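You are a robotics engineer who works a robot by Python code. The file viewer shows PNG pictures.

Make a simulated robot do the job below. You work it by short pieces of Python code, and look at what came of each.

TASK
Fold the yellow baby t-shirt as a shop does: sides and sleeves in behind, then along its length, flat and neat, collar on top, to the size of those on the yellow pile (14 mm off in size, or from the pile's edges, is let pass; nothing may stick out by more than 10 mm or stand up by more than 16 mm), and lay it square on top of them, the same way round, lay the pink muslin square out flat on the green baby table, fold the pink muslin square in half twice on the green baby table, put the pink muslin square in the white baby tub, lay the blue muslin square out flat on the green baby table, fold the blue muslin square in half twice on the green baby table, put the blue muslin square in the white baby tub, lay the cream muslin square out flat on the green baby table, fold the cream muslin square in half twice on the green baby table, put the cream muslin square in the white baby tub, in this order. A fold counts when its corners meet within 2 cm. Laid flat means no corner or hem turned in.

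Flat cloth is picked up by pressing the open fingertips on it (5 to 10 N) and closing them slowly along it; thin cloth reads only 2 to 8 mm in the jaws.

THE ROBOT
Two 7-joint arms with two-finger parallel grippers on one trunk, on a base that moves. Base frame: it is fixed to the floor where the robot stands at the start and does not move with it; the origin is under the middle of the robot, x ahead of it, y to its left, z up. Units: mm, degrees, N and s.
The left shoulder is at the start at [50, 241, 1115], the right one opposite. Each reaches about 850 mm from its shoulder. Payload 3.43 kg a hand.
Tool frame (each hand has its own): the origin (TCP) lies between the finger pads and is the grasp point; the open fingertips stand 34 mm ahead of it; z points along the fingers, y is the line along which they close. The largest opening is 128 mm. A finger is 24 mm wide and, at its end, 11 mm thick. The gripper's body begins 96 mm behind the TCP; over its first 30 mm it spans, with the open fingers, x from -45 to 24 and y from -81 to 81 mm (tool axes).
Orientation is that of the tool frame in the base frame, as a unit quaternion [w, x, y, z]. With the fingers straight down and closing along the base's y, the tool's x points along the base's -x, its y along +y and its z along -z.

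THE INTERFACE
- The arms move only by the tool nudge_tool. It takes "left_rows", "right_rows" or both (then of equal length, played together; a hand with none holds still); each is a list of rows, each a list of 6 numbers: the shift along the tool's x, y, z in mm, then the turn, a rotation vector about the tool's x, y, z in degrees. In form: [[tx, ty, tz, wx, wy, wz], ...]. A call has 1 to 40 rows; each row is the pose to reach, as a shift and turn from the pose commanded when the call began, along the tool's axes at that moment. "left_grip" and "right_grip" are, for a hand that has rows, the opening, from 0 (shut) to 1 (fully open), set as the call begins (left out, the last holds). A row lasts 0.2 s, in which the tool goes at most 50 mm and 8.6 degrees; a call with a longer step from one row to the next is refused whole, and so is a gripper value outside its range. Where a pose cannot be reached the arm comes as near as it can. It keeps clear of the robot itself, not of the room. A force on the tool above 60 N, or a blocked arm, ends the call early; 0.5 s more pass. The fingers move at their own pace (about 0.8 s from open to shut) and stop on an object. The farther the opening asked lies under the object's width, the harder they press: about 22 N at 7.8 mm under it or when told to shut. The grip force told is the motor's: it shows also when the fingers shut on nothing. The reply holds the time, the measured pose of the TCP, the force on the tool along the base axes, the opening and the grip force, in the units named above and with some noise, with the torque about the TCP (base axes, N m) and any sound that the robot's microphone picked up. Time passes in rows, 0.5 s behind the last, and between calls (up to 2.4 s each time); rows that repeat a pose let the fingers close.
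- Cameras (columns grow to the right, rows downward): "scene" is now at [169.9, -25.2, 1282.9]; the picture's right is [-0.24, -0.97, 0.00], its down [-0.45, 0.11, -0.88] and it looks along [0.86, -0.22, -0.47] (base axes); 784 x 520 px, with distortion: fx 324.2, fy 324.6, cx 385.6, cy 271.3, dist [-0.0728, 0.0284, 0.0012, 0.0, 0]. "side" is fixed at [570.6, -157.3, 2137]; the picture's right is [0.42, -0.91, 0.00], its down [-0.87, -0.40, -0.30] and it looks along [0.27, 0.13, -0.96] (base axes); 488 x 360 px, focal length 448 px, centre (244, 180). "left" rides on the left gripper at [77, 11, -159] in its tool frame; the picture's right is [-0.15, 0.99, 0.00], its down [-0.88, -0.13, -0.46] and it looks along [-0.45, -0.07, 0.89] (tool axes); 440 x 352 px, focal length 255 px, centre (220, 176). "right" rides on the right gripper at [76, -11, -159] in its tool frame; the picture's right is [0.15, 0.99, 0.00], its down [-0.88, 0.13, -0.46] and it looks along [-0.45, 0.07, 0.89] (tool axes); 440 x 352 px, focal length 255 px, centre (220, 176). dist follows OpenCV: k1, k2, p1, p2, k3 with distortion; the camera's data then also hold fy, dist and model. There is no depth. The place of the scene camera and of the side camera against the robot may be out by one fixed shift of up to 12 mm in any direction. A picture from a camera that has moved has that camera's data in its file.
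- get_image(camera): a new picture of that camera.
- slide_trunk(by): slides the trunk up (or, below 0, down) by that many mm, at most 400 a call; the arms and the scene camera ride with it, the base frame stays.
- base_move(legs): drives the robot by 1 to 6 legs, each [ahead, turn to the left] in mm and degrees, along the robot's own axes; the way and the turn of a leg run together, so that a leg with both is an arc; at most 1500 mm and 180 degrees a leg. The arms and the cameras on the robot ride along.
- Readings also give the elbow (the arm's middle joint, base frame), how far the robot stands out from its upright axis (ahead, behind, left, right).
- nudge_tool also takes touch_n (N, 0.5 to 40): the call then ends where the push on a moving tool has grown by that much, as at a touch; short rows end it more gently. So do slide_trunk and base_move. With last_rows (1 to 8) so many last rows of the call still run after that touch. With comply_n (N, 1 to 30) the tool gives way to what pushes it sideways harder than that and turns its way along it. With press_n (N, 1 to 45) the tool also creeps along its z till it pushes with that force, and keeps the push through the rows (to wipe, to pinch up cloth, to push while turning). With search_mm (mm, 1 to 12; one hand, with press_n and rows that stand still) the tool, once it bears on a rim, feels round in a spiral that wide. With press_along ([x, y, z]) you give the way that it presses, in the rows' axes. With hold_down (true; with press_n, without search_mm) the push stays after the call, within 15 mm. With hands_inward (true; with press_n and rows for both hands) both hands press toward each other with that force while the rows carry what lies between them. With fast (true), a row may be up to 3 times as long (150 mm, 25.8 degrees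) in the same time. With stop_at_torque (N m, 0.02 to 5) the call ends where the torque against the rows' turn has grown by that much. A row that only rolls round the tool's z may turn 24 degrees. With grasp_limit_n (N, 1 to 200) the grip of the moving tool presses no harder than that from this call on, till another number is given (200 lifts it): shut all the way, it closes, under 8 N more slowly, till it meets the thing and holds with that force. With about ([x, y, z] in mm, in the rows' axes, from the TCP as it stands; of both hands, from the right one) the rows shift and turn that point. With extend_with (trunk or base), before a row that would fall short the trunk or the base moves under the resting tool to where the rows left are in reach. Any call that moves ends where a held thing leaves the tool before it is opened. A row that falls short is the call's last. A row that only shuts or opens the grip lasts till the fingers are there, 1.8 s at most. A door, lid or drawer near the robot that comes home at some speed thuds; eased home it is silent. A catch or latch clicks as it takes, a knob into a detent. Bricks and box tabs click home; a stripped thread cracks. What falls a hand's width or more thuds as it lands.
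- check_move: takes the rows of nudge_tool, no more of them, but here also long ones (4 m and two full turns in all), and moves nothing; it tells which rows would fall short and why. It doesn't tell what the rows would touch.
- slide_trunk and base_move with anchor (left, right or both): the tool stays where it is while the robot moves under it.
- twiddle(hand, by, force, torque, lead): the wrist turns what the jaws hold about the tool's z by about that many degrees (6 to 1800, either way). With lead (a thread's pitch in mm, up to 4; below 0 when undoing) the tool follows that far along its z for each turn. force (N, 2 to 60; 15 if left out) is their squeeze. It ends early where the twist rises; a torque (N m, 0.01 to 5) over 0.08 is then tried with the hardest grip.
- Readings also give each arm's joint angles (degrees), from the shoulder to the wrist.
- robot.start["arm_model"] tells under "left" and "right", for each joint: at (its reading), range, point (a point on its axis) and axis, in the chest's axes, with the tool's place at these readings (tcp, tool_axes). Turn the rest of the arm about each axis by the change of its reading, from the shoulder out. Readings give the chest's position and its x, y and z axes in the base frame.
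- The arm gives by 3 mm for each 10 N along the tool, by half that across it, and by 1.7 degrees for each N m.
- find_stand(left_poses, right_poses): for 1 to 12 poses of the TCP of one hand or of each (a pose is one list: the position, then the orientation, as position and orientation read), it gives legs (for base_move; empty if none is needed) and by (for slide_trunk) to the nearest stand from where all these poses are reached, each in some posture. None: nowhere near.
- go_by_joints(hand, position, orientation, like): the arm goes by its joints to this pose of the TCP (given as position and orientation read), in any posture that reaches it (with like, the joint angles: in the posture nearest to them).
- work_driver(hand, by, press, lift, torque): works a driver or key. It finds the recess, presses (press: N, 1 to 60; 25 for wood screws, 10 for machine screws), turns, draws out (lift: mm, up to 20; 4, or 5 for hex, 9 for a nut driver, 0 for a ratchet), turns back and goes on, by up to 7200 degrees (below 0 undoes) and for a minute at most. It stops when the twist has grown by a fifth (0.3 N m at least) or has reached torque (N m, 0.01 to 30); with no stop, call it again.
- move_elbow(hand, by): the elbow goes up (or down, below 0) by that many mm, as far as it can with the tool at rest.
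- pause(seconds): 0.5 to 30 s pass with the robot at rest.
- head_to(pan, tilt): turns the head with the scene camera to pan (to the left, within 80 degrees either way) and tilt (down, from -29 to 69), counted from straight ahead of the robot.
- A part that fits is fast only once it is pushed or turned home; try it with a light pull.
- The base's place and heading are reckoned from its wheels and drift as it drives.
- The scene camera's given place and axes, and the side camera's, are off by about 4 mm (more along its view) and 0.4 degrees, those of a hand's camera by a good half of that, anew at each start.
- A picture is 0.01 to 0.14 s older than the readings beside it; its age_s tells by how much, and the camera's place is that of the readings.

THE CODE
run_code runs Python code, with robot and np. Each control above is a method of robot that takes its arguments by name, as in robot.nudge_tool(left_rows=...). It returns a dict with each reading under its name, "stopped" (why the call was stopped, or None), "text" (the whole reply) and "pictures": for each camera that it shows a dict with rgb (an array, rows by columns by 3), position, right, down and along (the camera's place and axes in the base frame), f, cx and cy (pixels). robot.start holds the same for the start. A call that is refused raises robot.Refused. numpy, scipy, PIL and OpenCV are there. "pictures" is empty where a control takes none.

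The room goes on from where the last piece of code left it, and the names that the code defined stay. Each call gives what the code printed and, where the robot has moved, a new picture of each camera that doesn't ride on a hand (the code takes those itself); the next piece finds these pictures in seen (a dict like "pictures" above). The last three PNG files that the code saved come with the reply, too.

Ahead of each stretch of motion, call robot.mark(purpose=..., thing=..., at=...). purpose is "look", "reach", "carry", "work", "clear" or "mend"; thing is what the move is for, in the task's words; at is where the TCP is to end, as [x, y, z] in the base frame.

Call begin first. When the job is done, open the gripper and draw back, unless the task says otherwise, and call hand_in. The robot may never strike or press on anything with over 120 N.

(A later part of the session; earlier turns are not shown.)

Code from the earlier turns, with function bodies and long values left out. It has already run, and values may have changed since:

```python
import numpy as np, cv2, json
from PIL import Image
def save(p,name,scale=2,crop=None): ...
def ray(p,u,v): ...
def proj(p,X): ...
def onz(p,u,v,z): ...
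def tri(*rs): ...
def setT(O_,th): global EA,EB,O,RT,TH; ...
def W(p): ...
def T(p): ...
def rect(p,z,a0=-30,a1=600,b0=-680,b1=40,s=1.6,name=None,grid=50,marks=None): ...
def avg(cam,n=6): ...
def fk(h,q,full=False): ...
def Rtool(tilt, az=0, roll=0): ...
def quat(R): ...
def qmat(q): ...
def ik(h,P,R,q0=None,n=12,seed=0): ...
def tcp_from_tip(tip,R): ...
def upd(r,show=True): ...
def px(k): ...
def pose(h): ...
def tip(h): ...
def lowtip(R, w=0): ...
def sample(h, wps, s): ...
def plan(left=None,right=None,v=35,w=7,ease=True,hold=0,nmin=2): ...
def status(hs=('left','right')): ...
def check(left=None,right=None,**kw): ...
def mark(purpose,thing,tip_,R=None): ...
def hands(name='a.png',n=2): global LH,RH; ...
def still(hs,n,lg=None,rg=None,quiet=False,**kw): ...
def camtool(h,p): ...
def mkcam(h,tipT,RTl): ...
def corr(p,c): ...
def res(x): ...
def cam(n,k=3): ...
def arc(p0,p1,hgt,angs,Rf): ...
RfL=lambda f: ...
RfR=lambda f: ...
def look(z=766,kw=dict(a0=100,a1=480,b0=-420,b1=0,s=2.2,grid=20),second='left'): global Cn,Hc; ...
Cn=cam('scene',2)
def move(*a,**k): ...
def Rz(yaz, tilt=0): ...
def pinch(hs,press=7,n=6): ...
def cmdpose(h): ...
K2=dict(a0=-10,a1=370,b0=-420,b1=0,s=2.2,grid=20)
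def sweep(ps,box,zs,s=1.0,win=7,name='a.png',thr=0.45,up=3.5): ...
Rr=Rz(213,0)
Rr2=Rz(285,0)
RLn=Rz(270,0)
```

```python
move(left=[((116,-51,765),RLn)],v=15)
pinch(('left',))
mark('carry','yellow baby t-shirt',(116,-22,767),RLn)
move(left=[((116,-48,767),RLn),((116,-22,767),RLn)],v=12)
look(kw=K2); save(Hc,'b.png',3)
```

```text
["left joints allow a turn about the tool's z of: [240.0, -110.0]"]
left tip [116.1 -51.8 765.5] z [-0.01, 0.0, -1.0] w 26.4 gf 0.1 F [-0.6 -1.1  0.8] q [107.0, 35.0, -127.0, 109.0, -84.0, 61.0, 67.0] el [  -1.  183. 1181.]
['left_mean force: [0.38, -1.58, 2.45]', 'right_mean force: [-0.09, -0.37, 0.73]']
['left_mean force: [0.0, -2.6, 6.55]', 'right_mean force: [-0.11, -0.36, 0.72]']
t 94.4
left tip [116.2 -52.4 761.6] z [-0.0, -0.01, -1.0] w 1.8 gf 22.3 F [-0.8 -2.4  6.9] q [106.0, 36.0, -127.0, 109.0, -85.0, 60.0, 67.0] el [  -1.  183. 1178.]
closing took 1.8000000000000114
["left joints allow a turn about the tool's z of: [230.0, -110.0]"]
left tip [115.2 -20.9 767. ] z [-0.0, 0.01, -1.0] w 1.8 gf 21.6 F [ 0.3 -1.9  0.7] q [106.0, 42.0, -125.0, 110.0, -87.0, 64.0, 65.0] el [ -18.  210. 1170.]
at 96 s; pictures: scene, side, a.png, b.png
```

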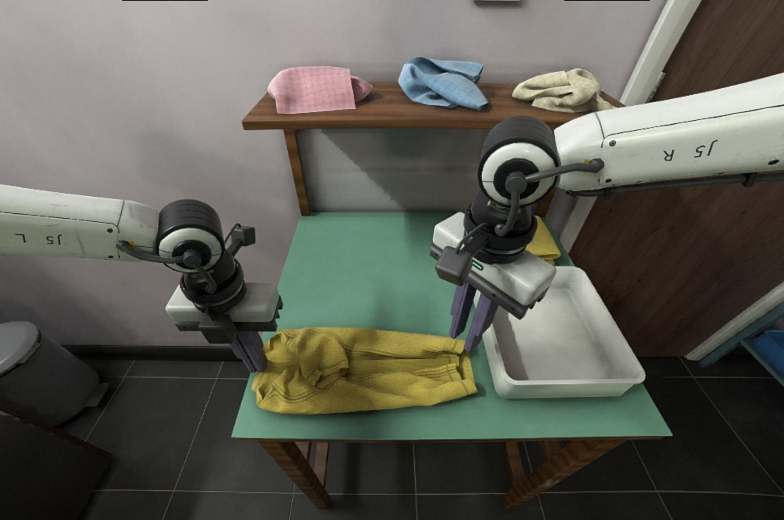

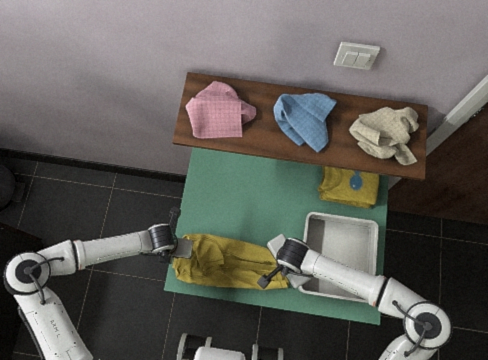

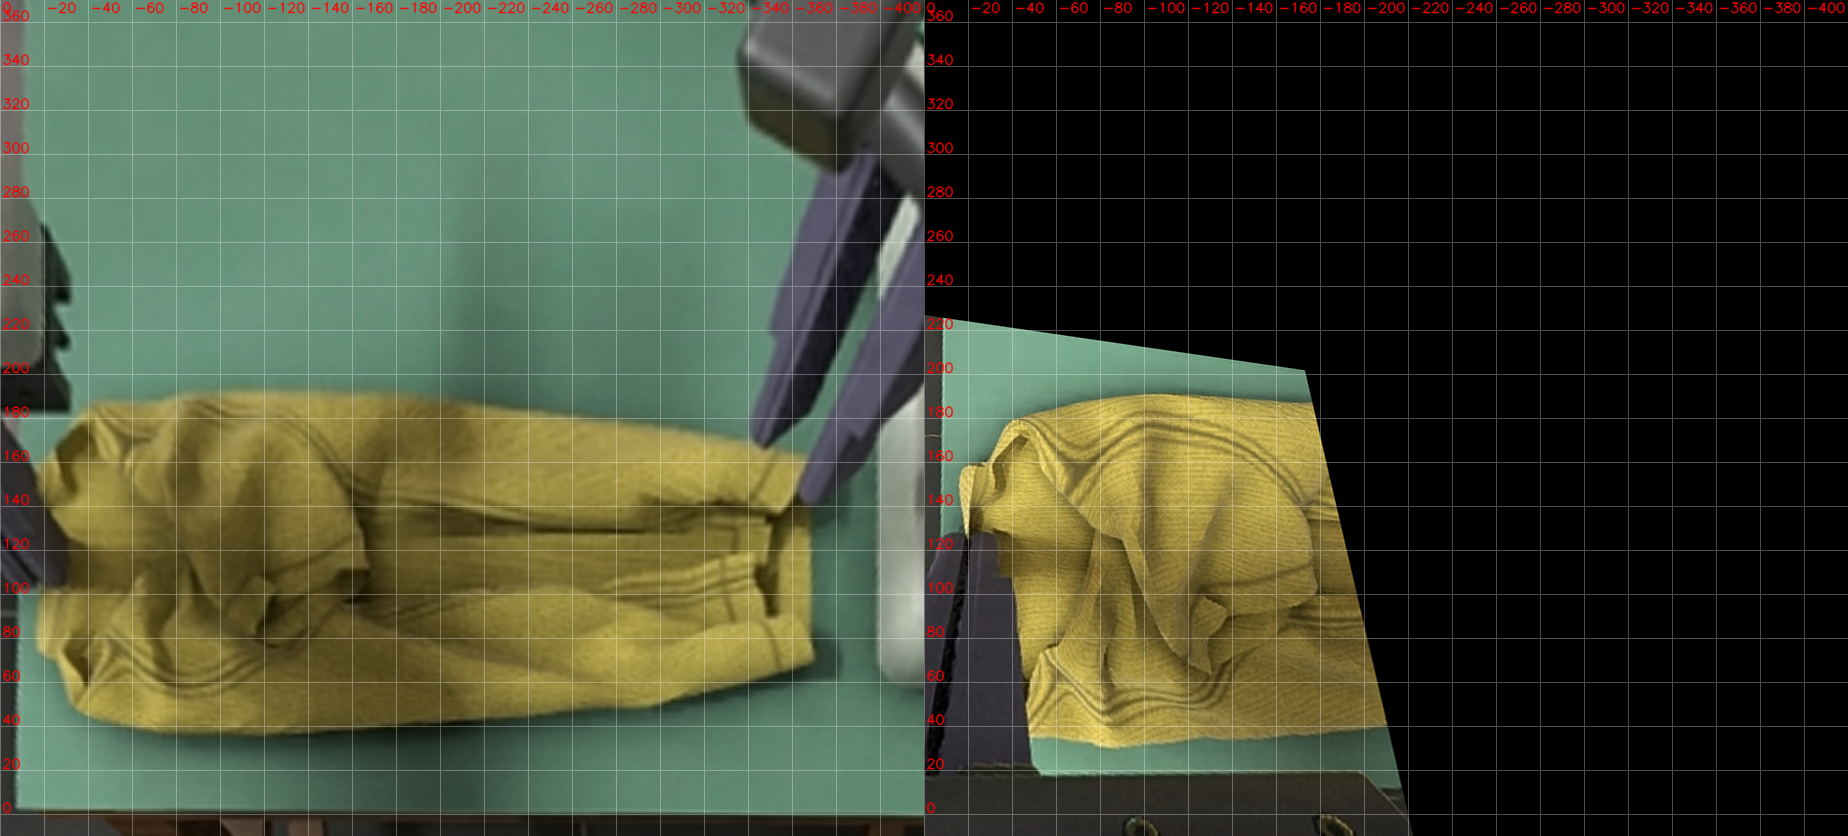

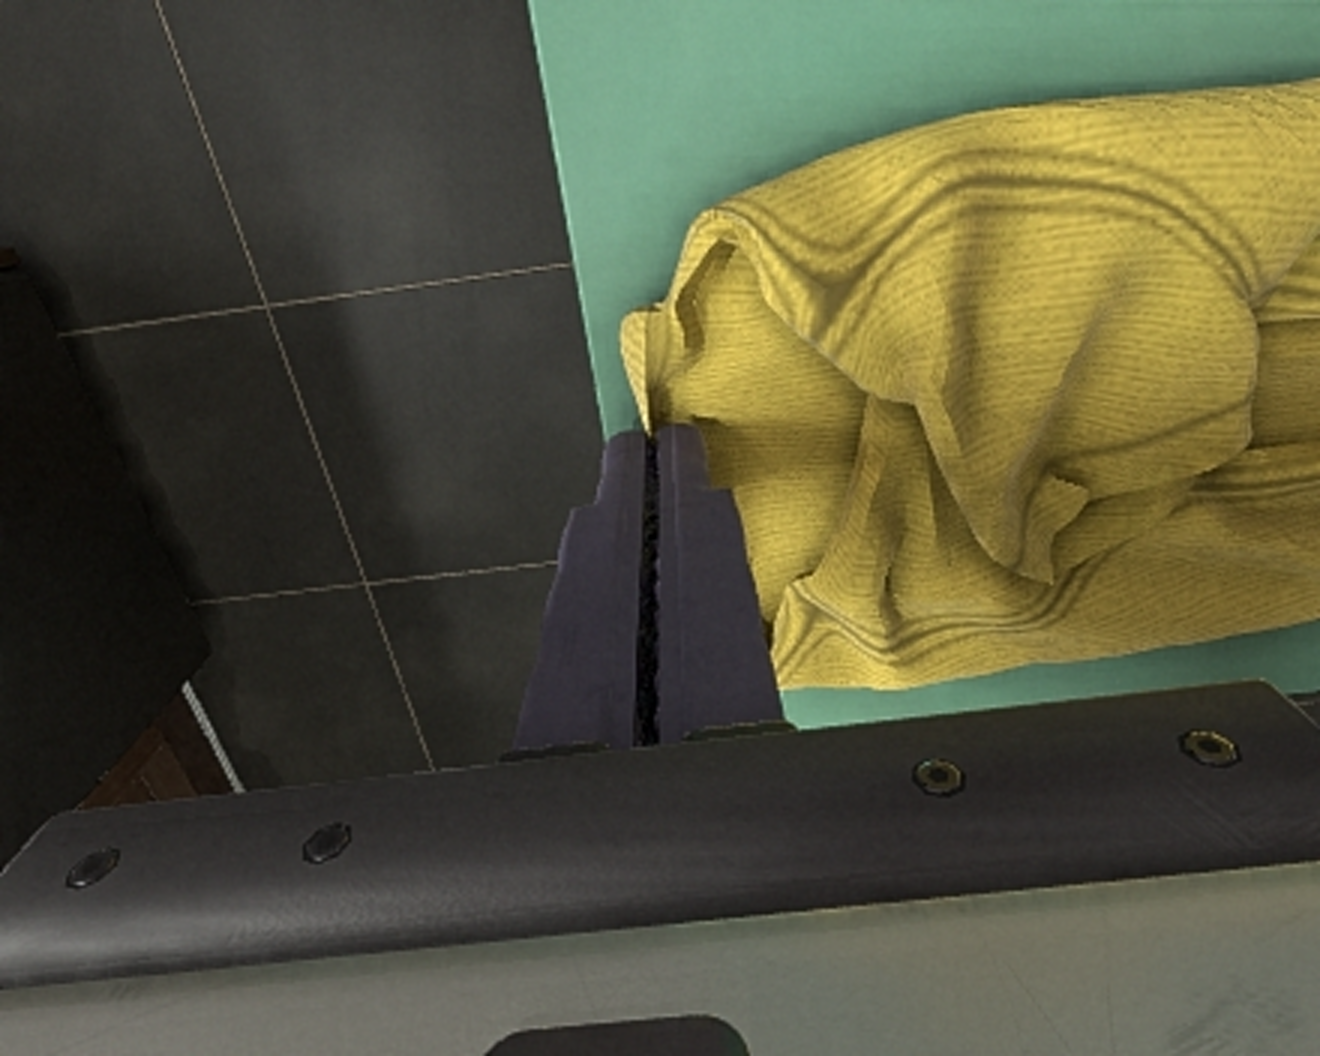

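```python
mark('mend','yellow baby t-shirt',(116,-56,767),RLn)
move(left=[((116,-56,767),RLn)],v=10)
look(kw=K2); save(Hc,'b.png',3); Rc=cam('right',2); save(Rc,'c.png',3)
```

```text
["left joints allow a turn about the tool's z of: [240.0, -110.0]"]
left tip [115.3 -55.1 767.1] z [-0.0, 0.01, -1.0] w 1.8 gf 21.6 F [ 0.1 -0.1  0.3] q [104.0, 36.0, -123.0, 109.0, -86.0, 64.0, 69.0] el [  -0.  185. 1170.]
at 97 s; pictures: scene, side, a.png, b.png, c.png
```

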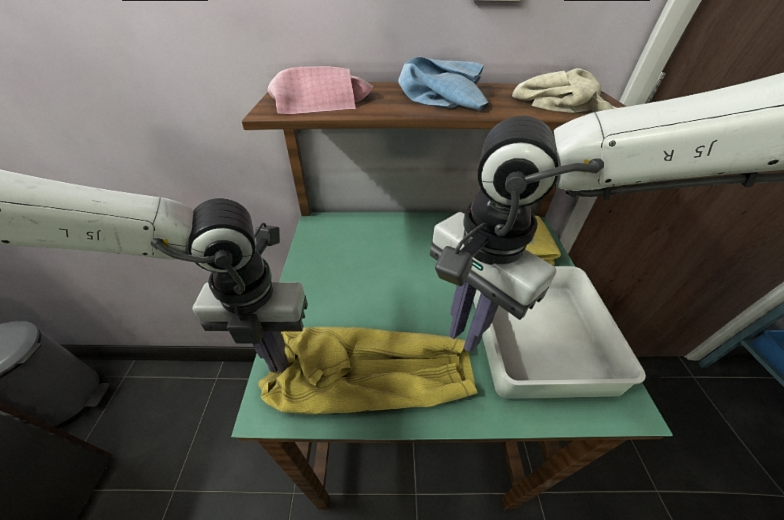

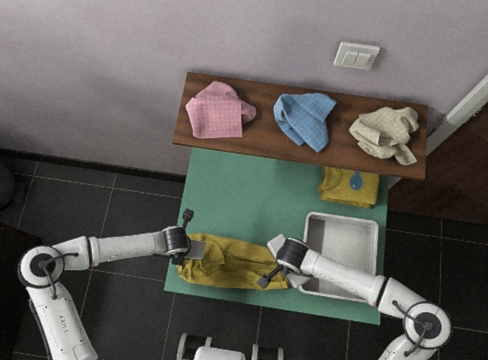

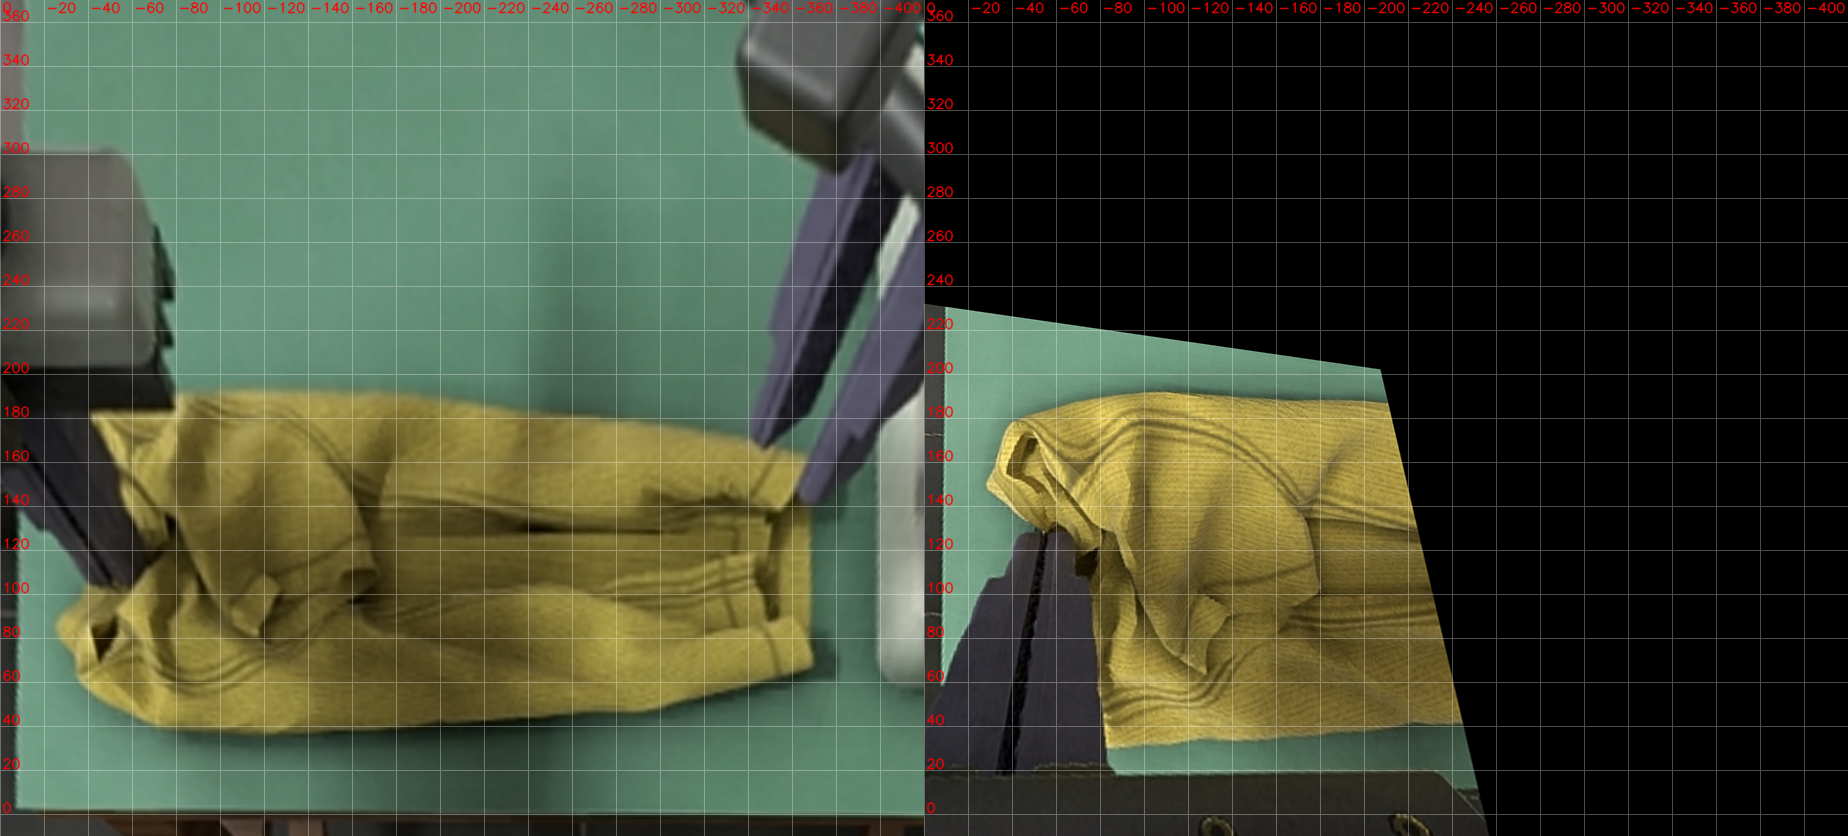

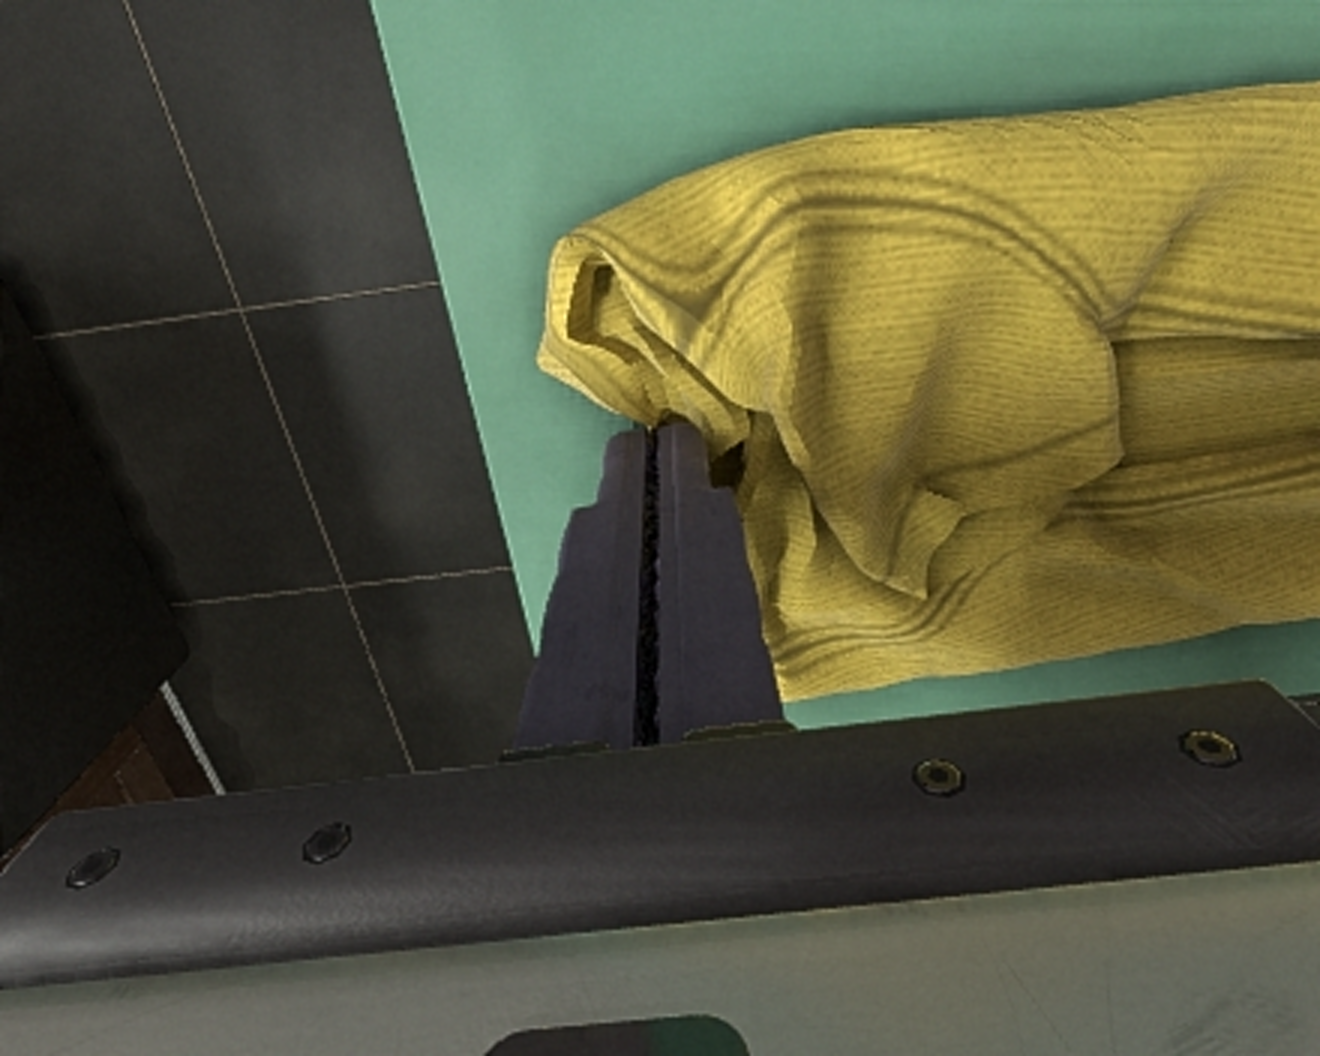

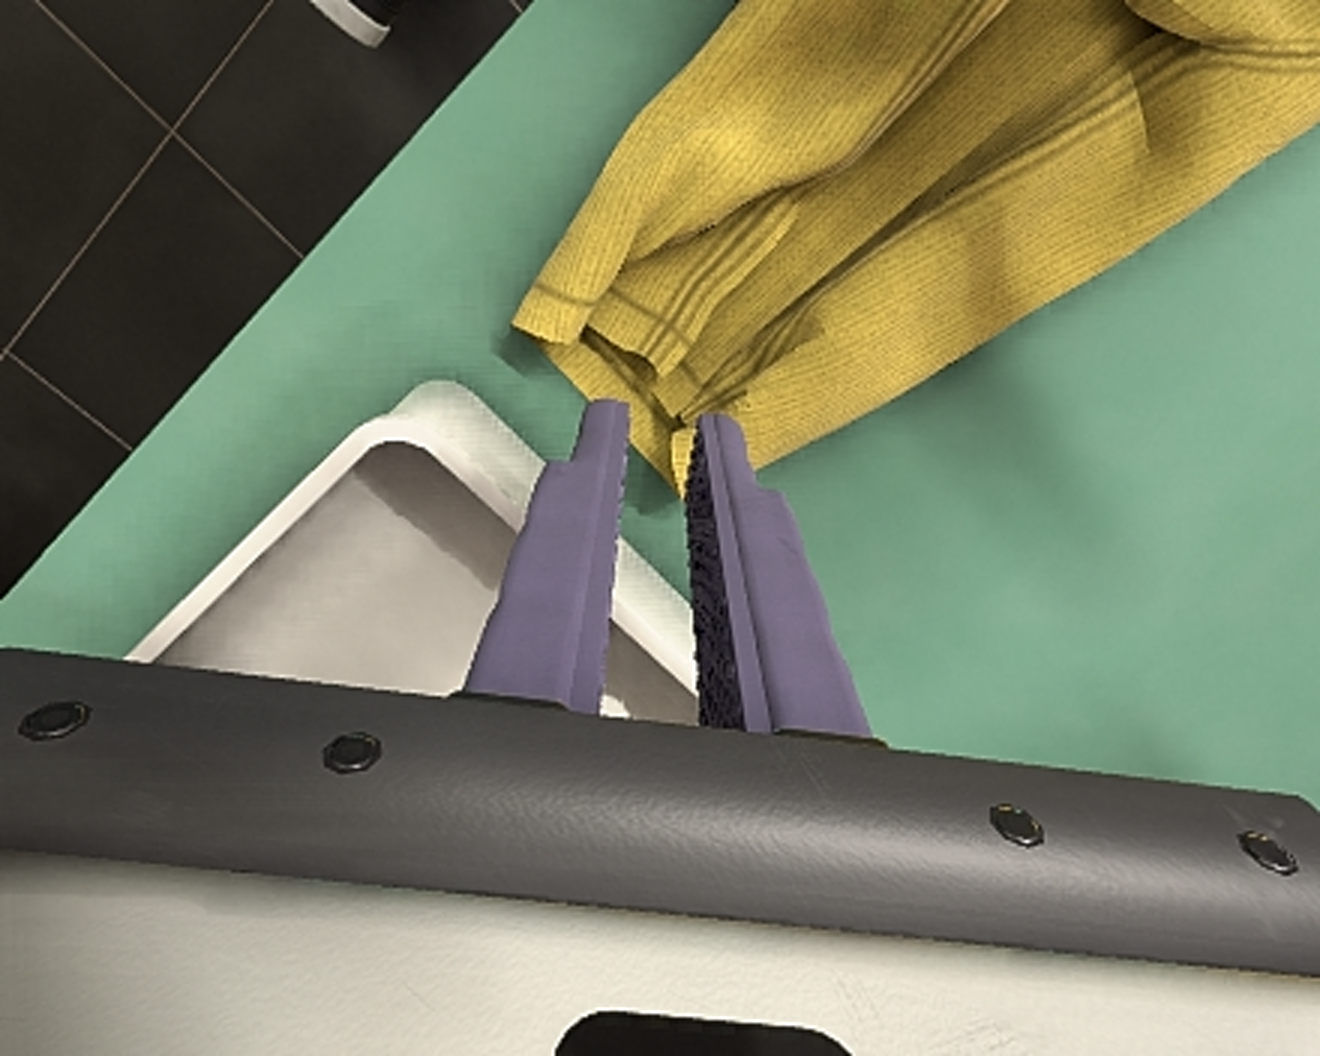

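```python
RRn=Rz(80,0)
mark('mend','yellow baby t-shirt',(119,-345,765),RRn)
move(left=[((116,-30,767),RLn),((116,-23,767),RLn)],right=[((119,-327,800),RRn),((119,-326,767),RRn)],rg=4,v=22)
move(left=[((116,-23,767),RLn)],right=[((119,-326,764),RRn)],v=5,quiet=True)
move(left=[((116,-38,767),RLn)],right=[((119,-345,764),RRn)],v=6)
look(kw=K2); save(Hc,'b.png',3); Rc=cam('right',2); save(Rc,'c.png',3)
```

```text
["left joints allow a turn about the tool's z of: [230.0, -110.0]", "right joints allow a turn about the tool's z of: [280.0, -70.0]"]
left tip [115.4 -22.6 767.3] z [-0.0, 0.01, -1.0] w 1.8 gf 22.3 F [ 0.4 -1.9  1.2] q [105.0, 42.0, -124.0, 110.0, -87.0, 64.0, 65.0] el [ -18.  210. 1168.]
right tip [ 119.7 -325.5  766.5] z [-0.0, 0.0, -1.0] w 4.0 gf 0.1 F [0.3 1.1 2.6] q [100.0, 26.0, -117.0, 103.0, -86.0, 66.0, -96.0] el [  26. -584. 1158.]
["left joints allow a turn about the tool's z of: [230.0, -110.0]", "right joints allow a turn about the tool's z of: [280.0, -70.0]"]
["left joints allow a turn about the tool's z of: [230.0, -110.0]", "right joints allow a turn about the tool's z of: [280.0, -70.0]"]
left tip [115.7 -36.9 767.5] z [-0.0, 0.01, -1.0] w 1.8 gf 22.4 F [ 1. -1.  2.] q [104.0, 39.0, -123.0, 110.0, -87.0, 65.0, 67.0] el [ -10.  200. 1168.]
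right tip [ 119.4 -344.4  763.9] z [-0.0, 0.0, -1.0] w 3.6 gf 0.0 F [-0.3  1.9  2.2] q [100.0, 29.0, -118.0, 105.0, -86.0, 65.0, -97.0] el [  19. -601. 1157.]
at 103 s; pictures: scene, side, a.png, b.png, c.png
```

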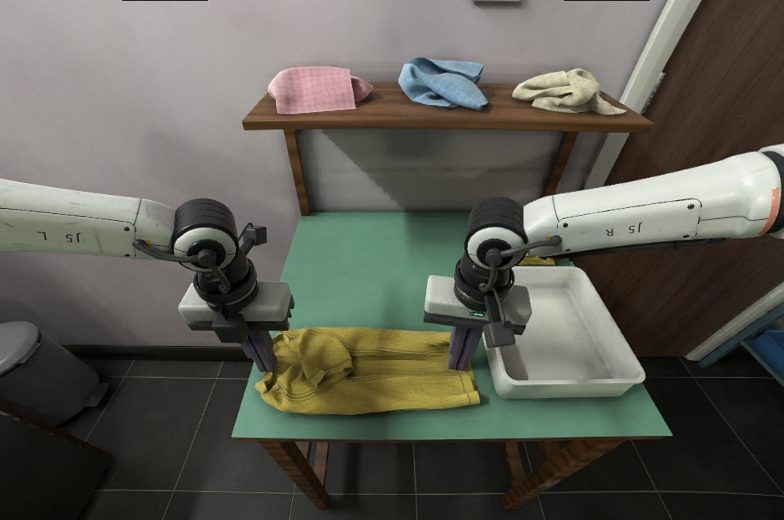

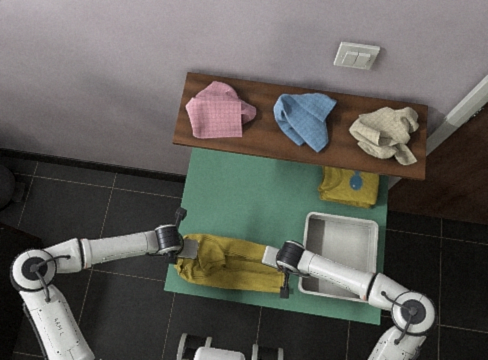

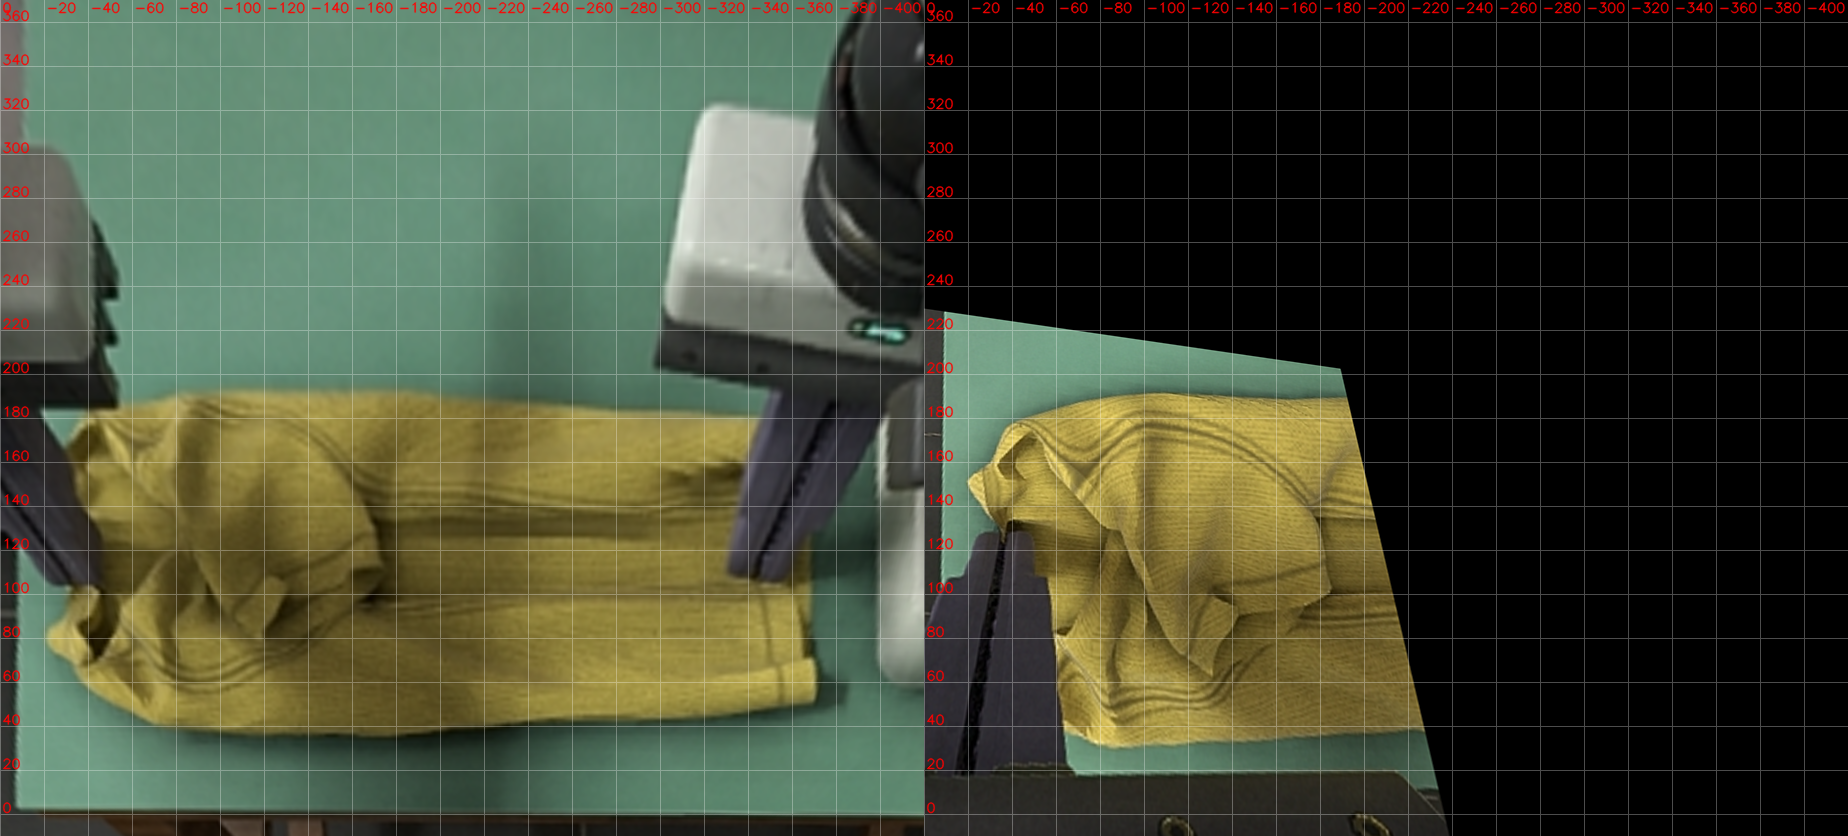

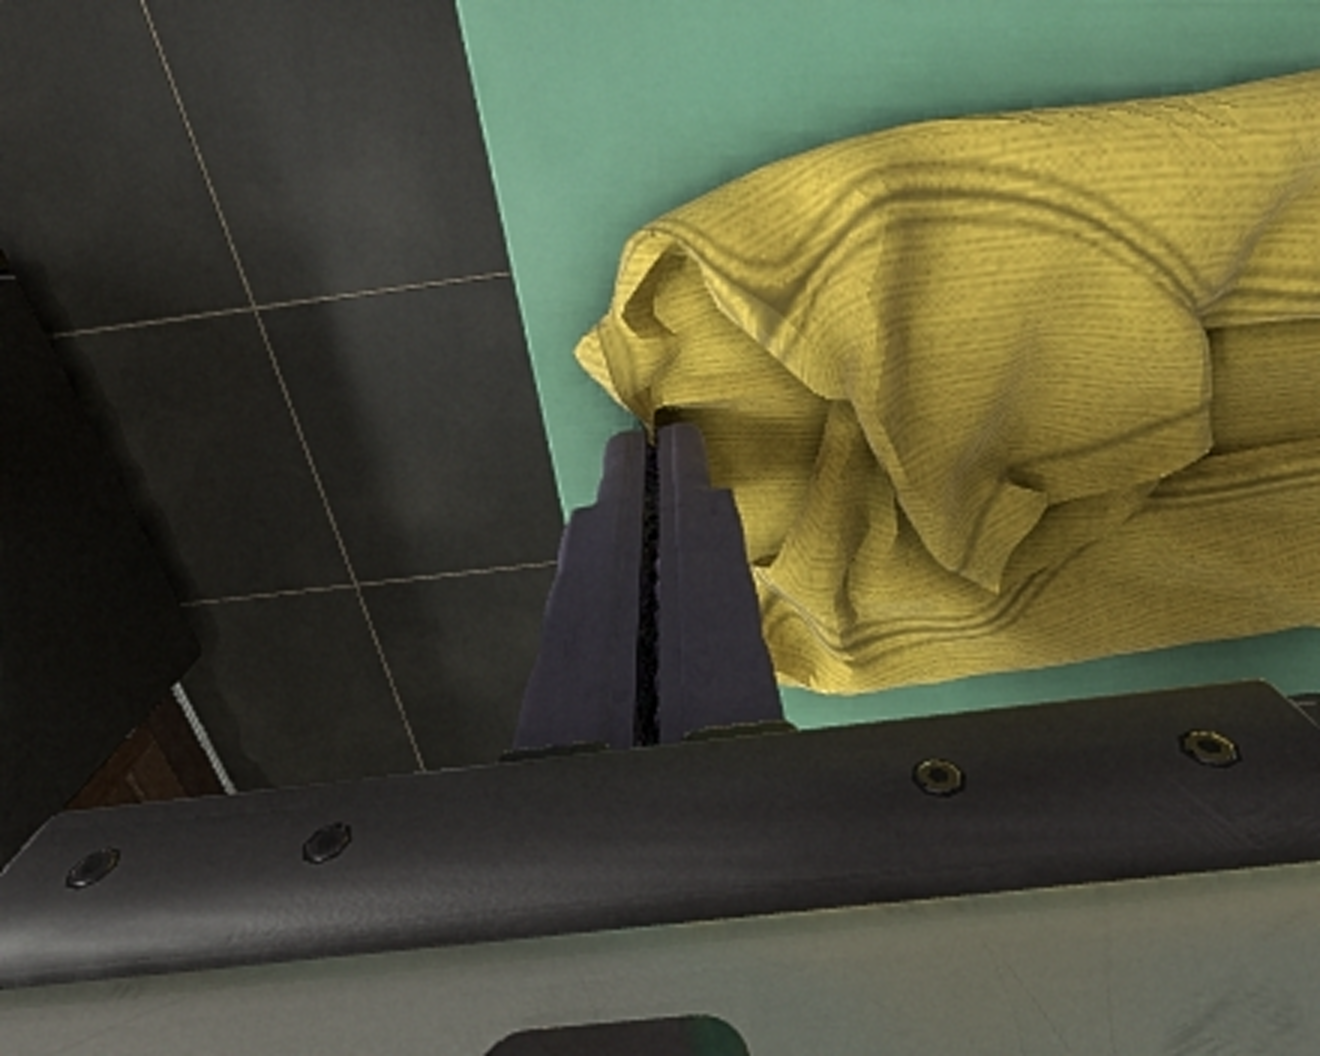

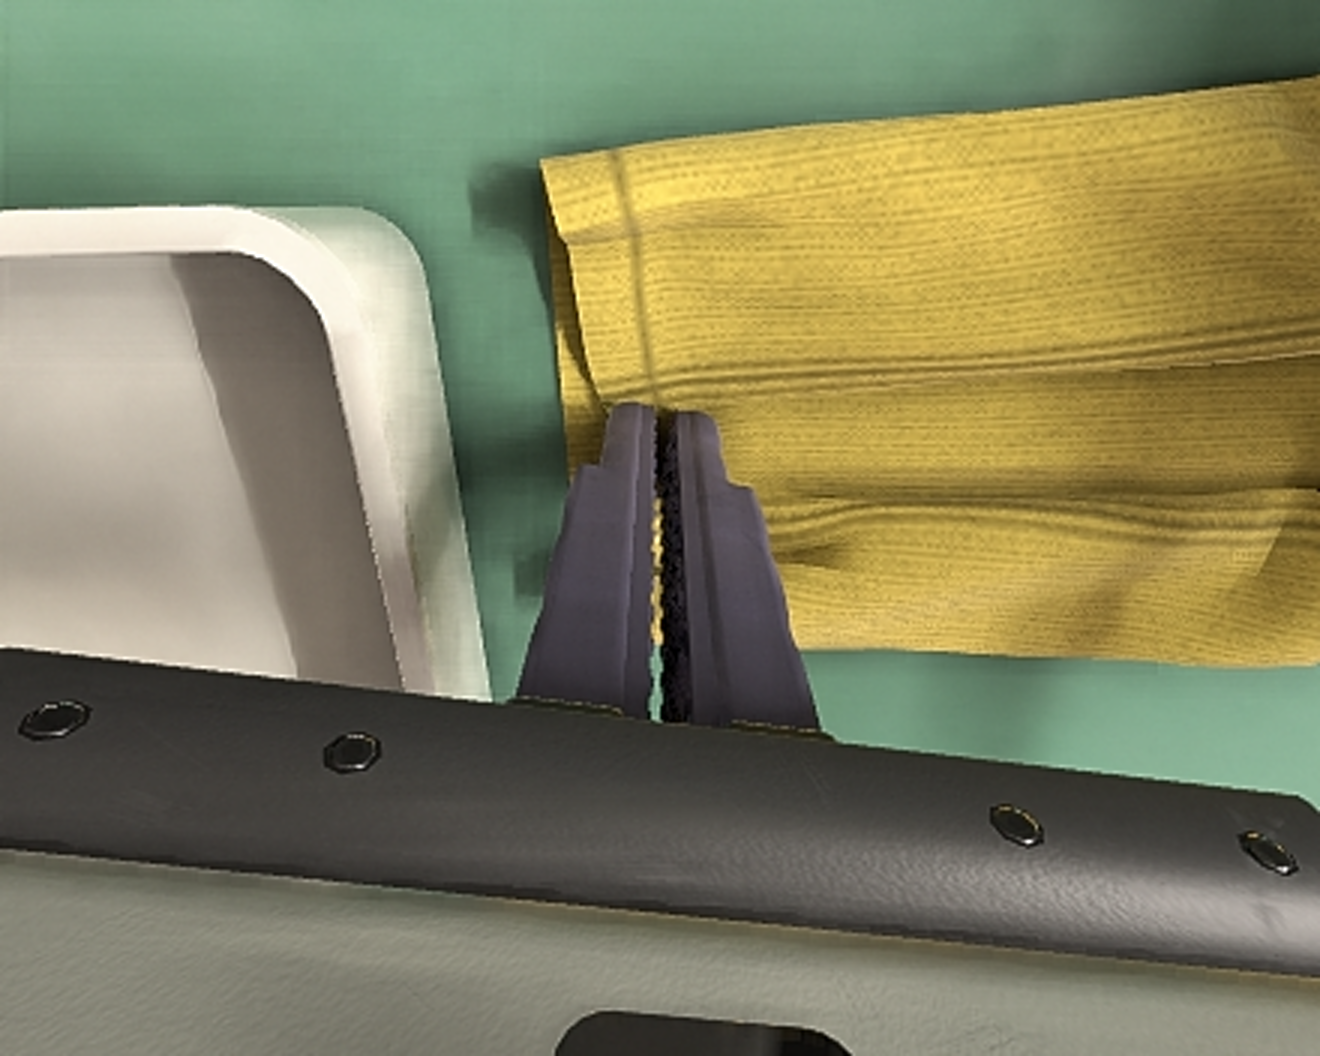

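```python
still(('left',),2,lg=22,quiet=True)
move(left=[((116,-30,770),RLn),((116,-28,815),RLn)],right=[((119,-349,764),RRn),((119,-357,764),RRn)],v=12)
look(kw=K2); save(Hc,'b.png',3); Rc=cam('right',2); save(Rc,'c.png',3)
```

```text
['left_mean force: [1.21, -0.92, 1.62]', 'right_mean force: [-0.79, 1.72, 2.11]']
["left joints allow a turn about the tool's z of: [230.0, -110.0]", "right joints allow a turn about the tool's z of: [280.0, -70.0]"]
left tip [115.1 -27.1 815.2] z [-0.0, 0.01, -1.0] w 21.8 gf 0.0 F [-0.9 -0.1  0.6] q [111.0, 42.0, -122.0, 112.0, -82.0, 69.0, 64.0] el [ -26.  213. 1191.]
right tip [ 119.3 -356.1  763.9] z [-0.0, 0.0, -1.0] w 4.0 gf 0.0 F [-0.4  1.5  1.2] q [102.0, 31.0, -120.0, 106.0, -86.0, 64.0, -99.0] el [  15. -608. 1161.]
at 105 s; pictures: scene, side, a.png, b.png, c.png
```

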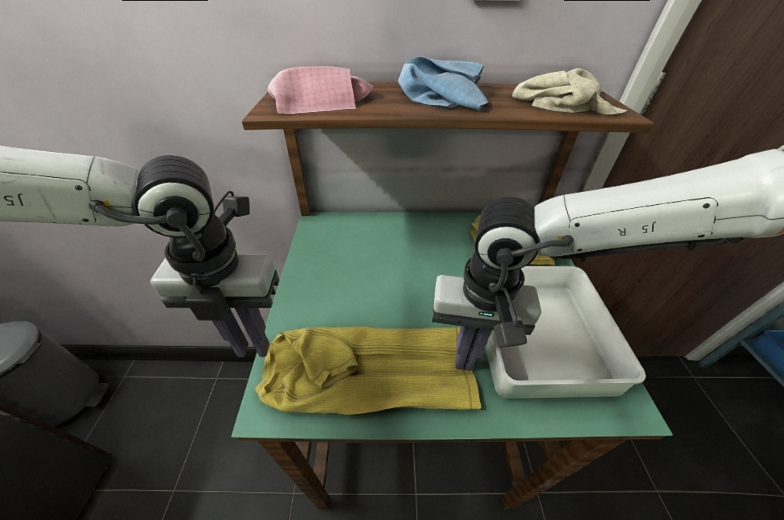

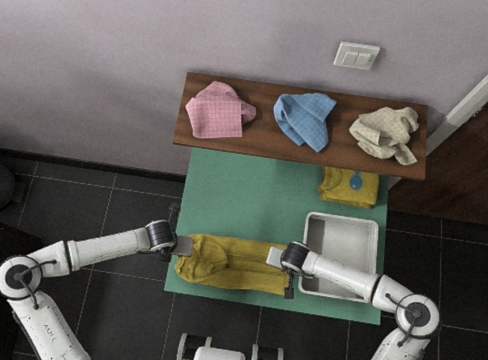

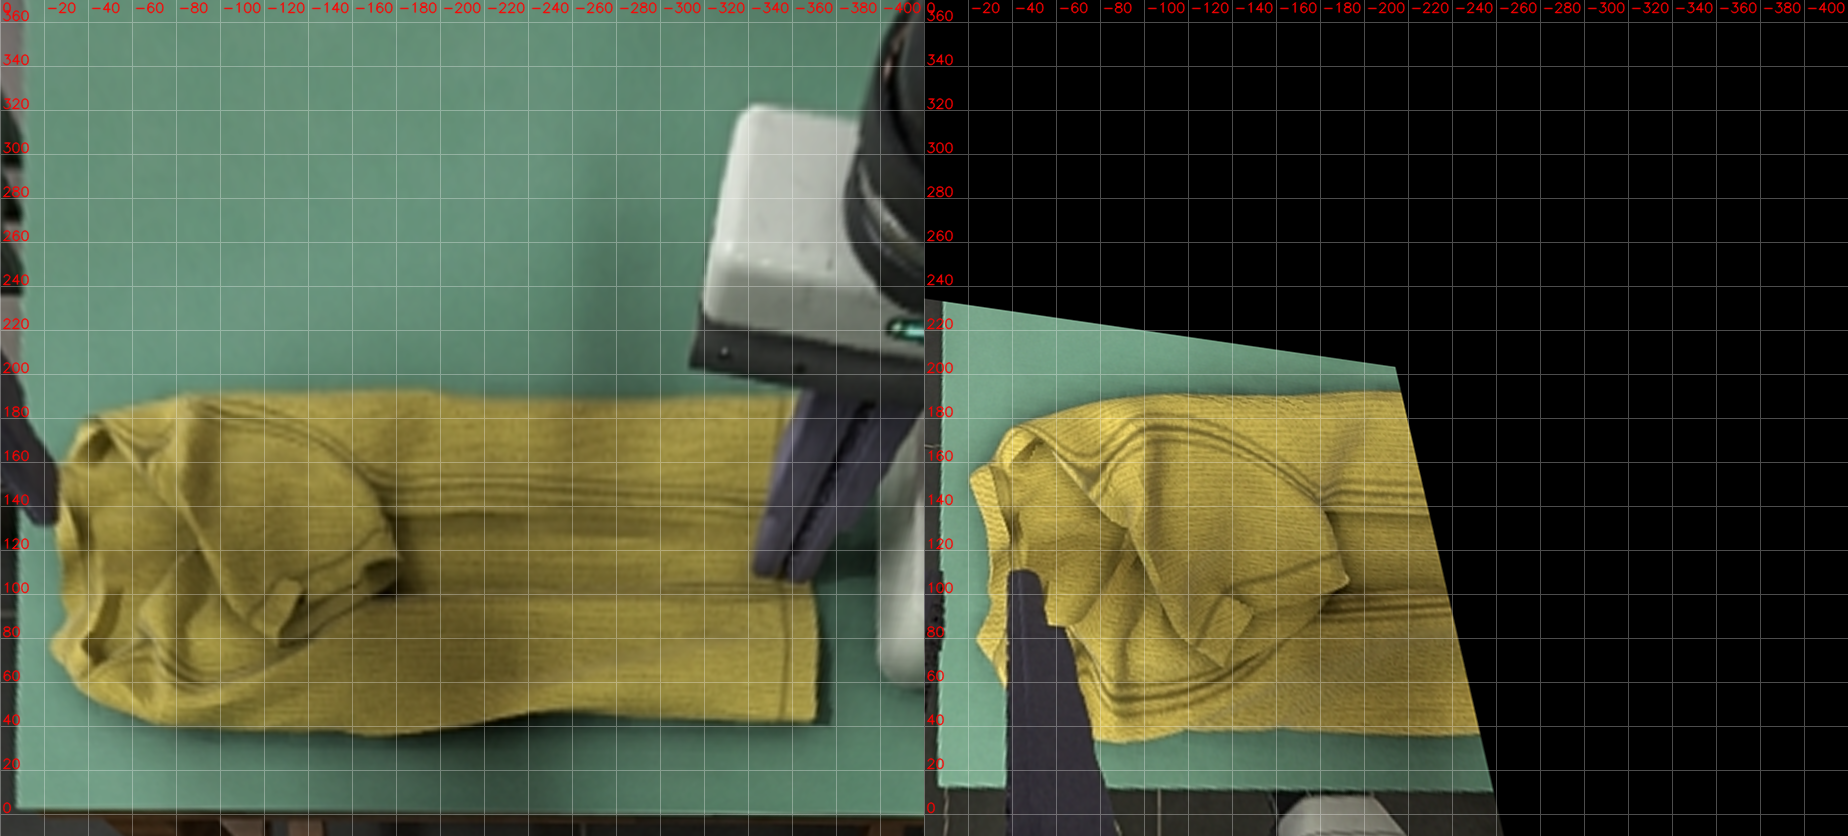

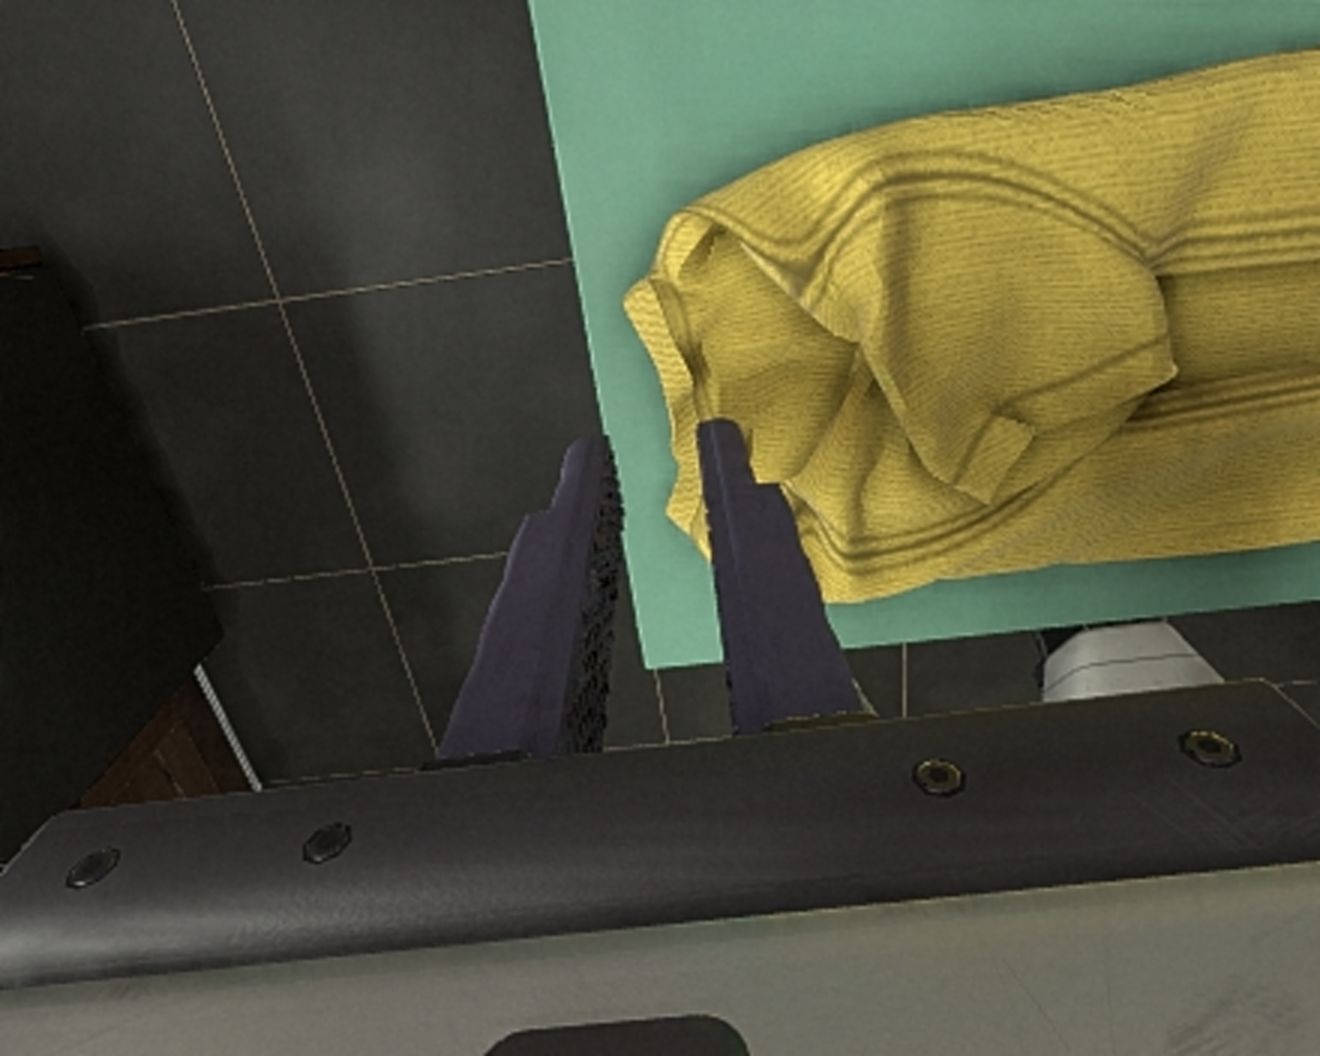

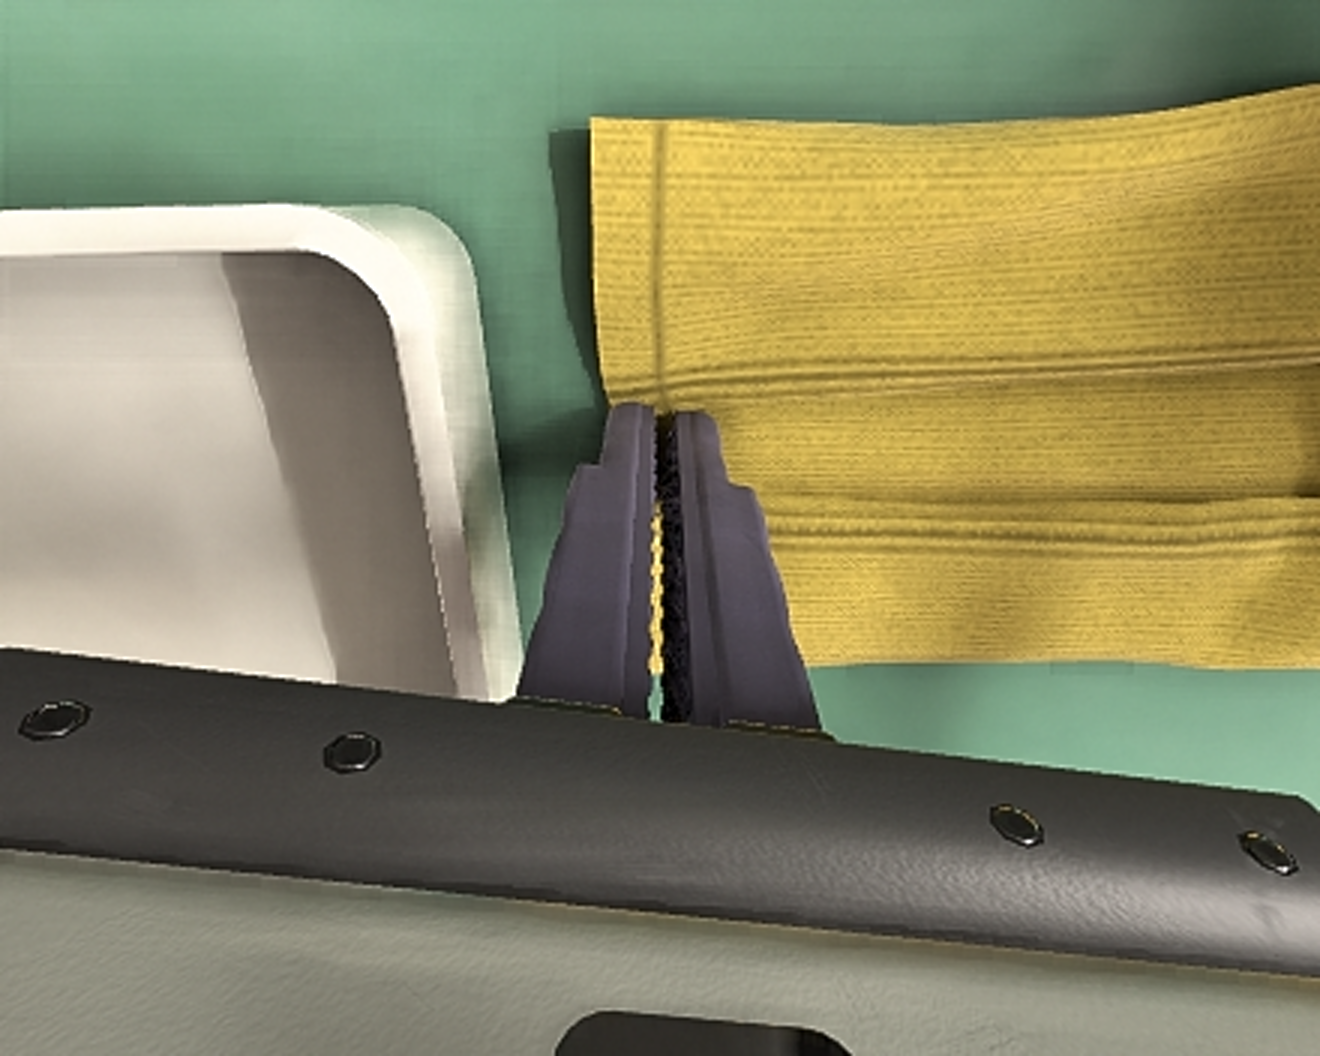

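```python
RR90=Rz(90,8)
mark('mend','yellow baby t-shirt',(62,-270,768),RR90)
move(right=[((119,-355,785),RRn),((64,-275,815),RR90)],v=25)
Cn=cam('scene',3);Lc=cam('left',2);Rc=cam('right',2);Sn=cam('side',4)
Z=sweep([Lc,Cn],(20,200,-240,-10),list(range(758,812,2)),name='a.png')
Z=sweep([Rc,Cn],(20,200,-390,-160),list(range(758,812,2)),name='b.png')
save(Cn,'c.png',7,(245,310,495,425))
```

```text
["right joints allow a turn about the tool's z of: [250.0, -90.0]"]
right tip [  64.4 -274.5  814.2] z [0.14, 0.0, -0.99] w 4.0 gf 0.0 F [-0.3 -1.4  1.7] q [108.0, 19.0, -114.0, 119.0, -92.0, 67.0, -82.0] el [  30. -550. 1201.]
at 107 s; pictures: scene, side, a.png, b.png, c.png
```

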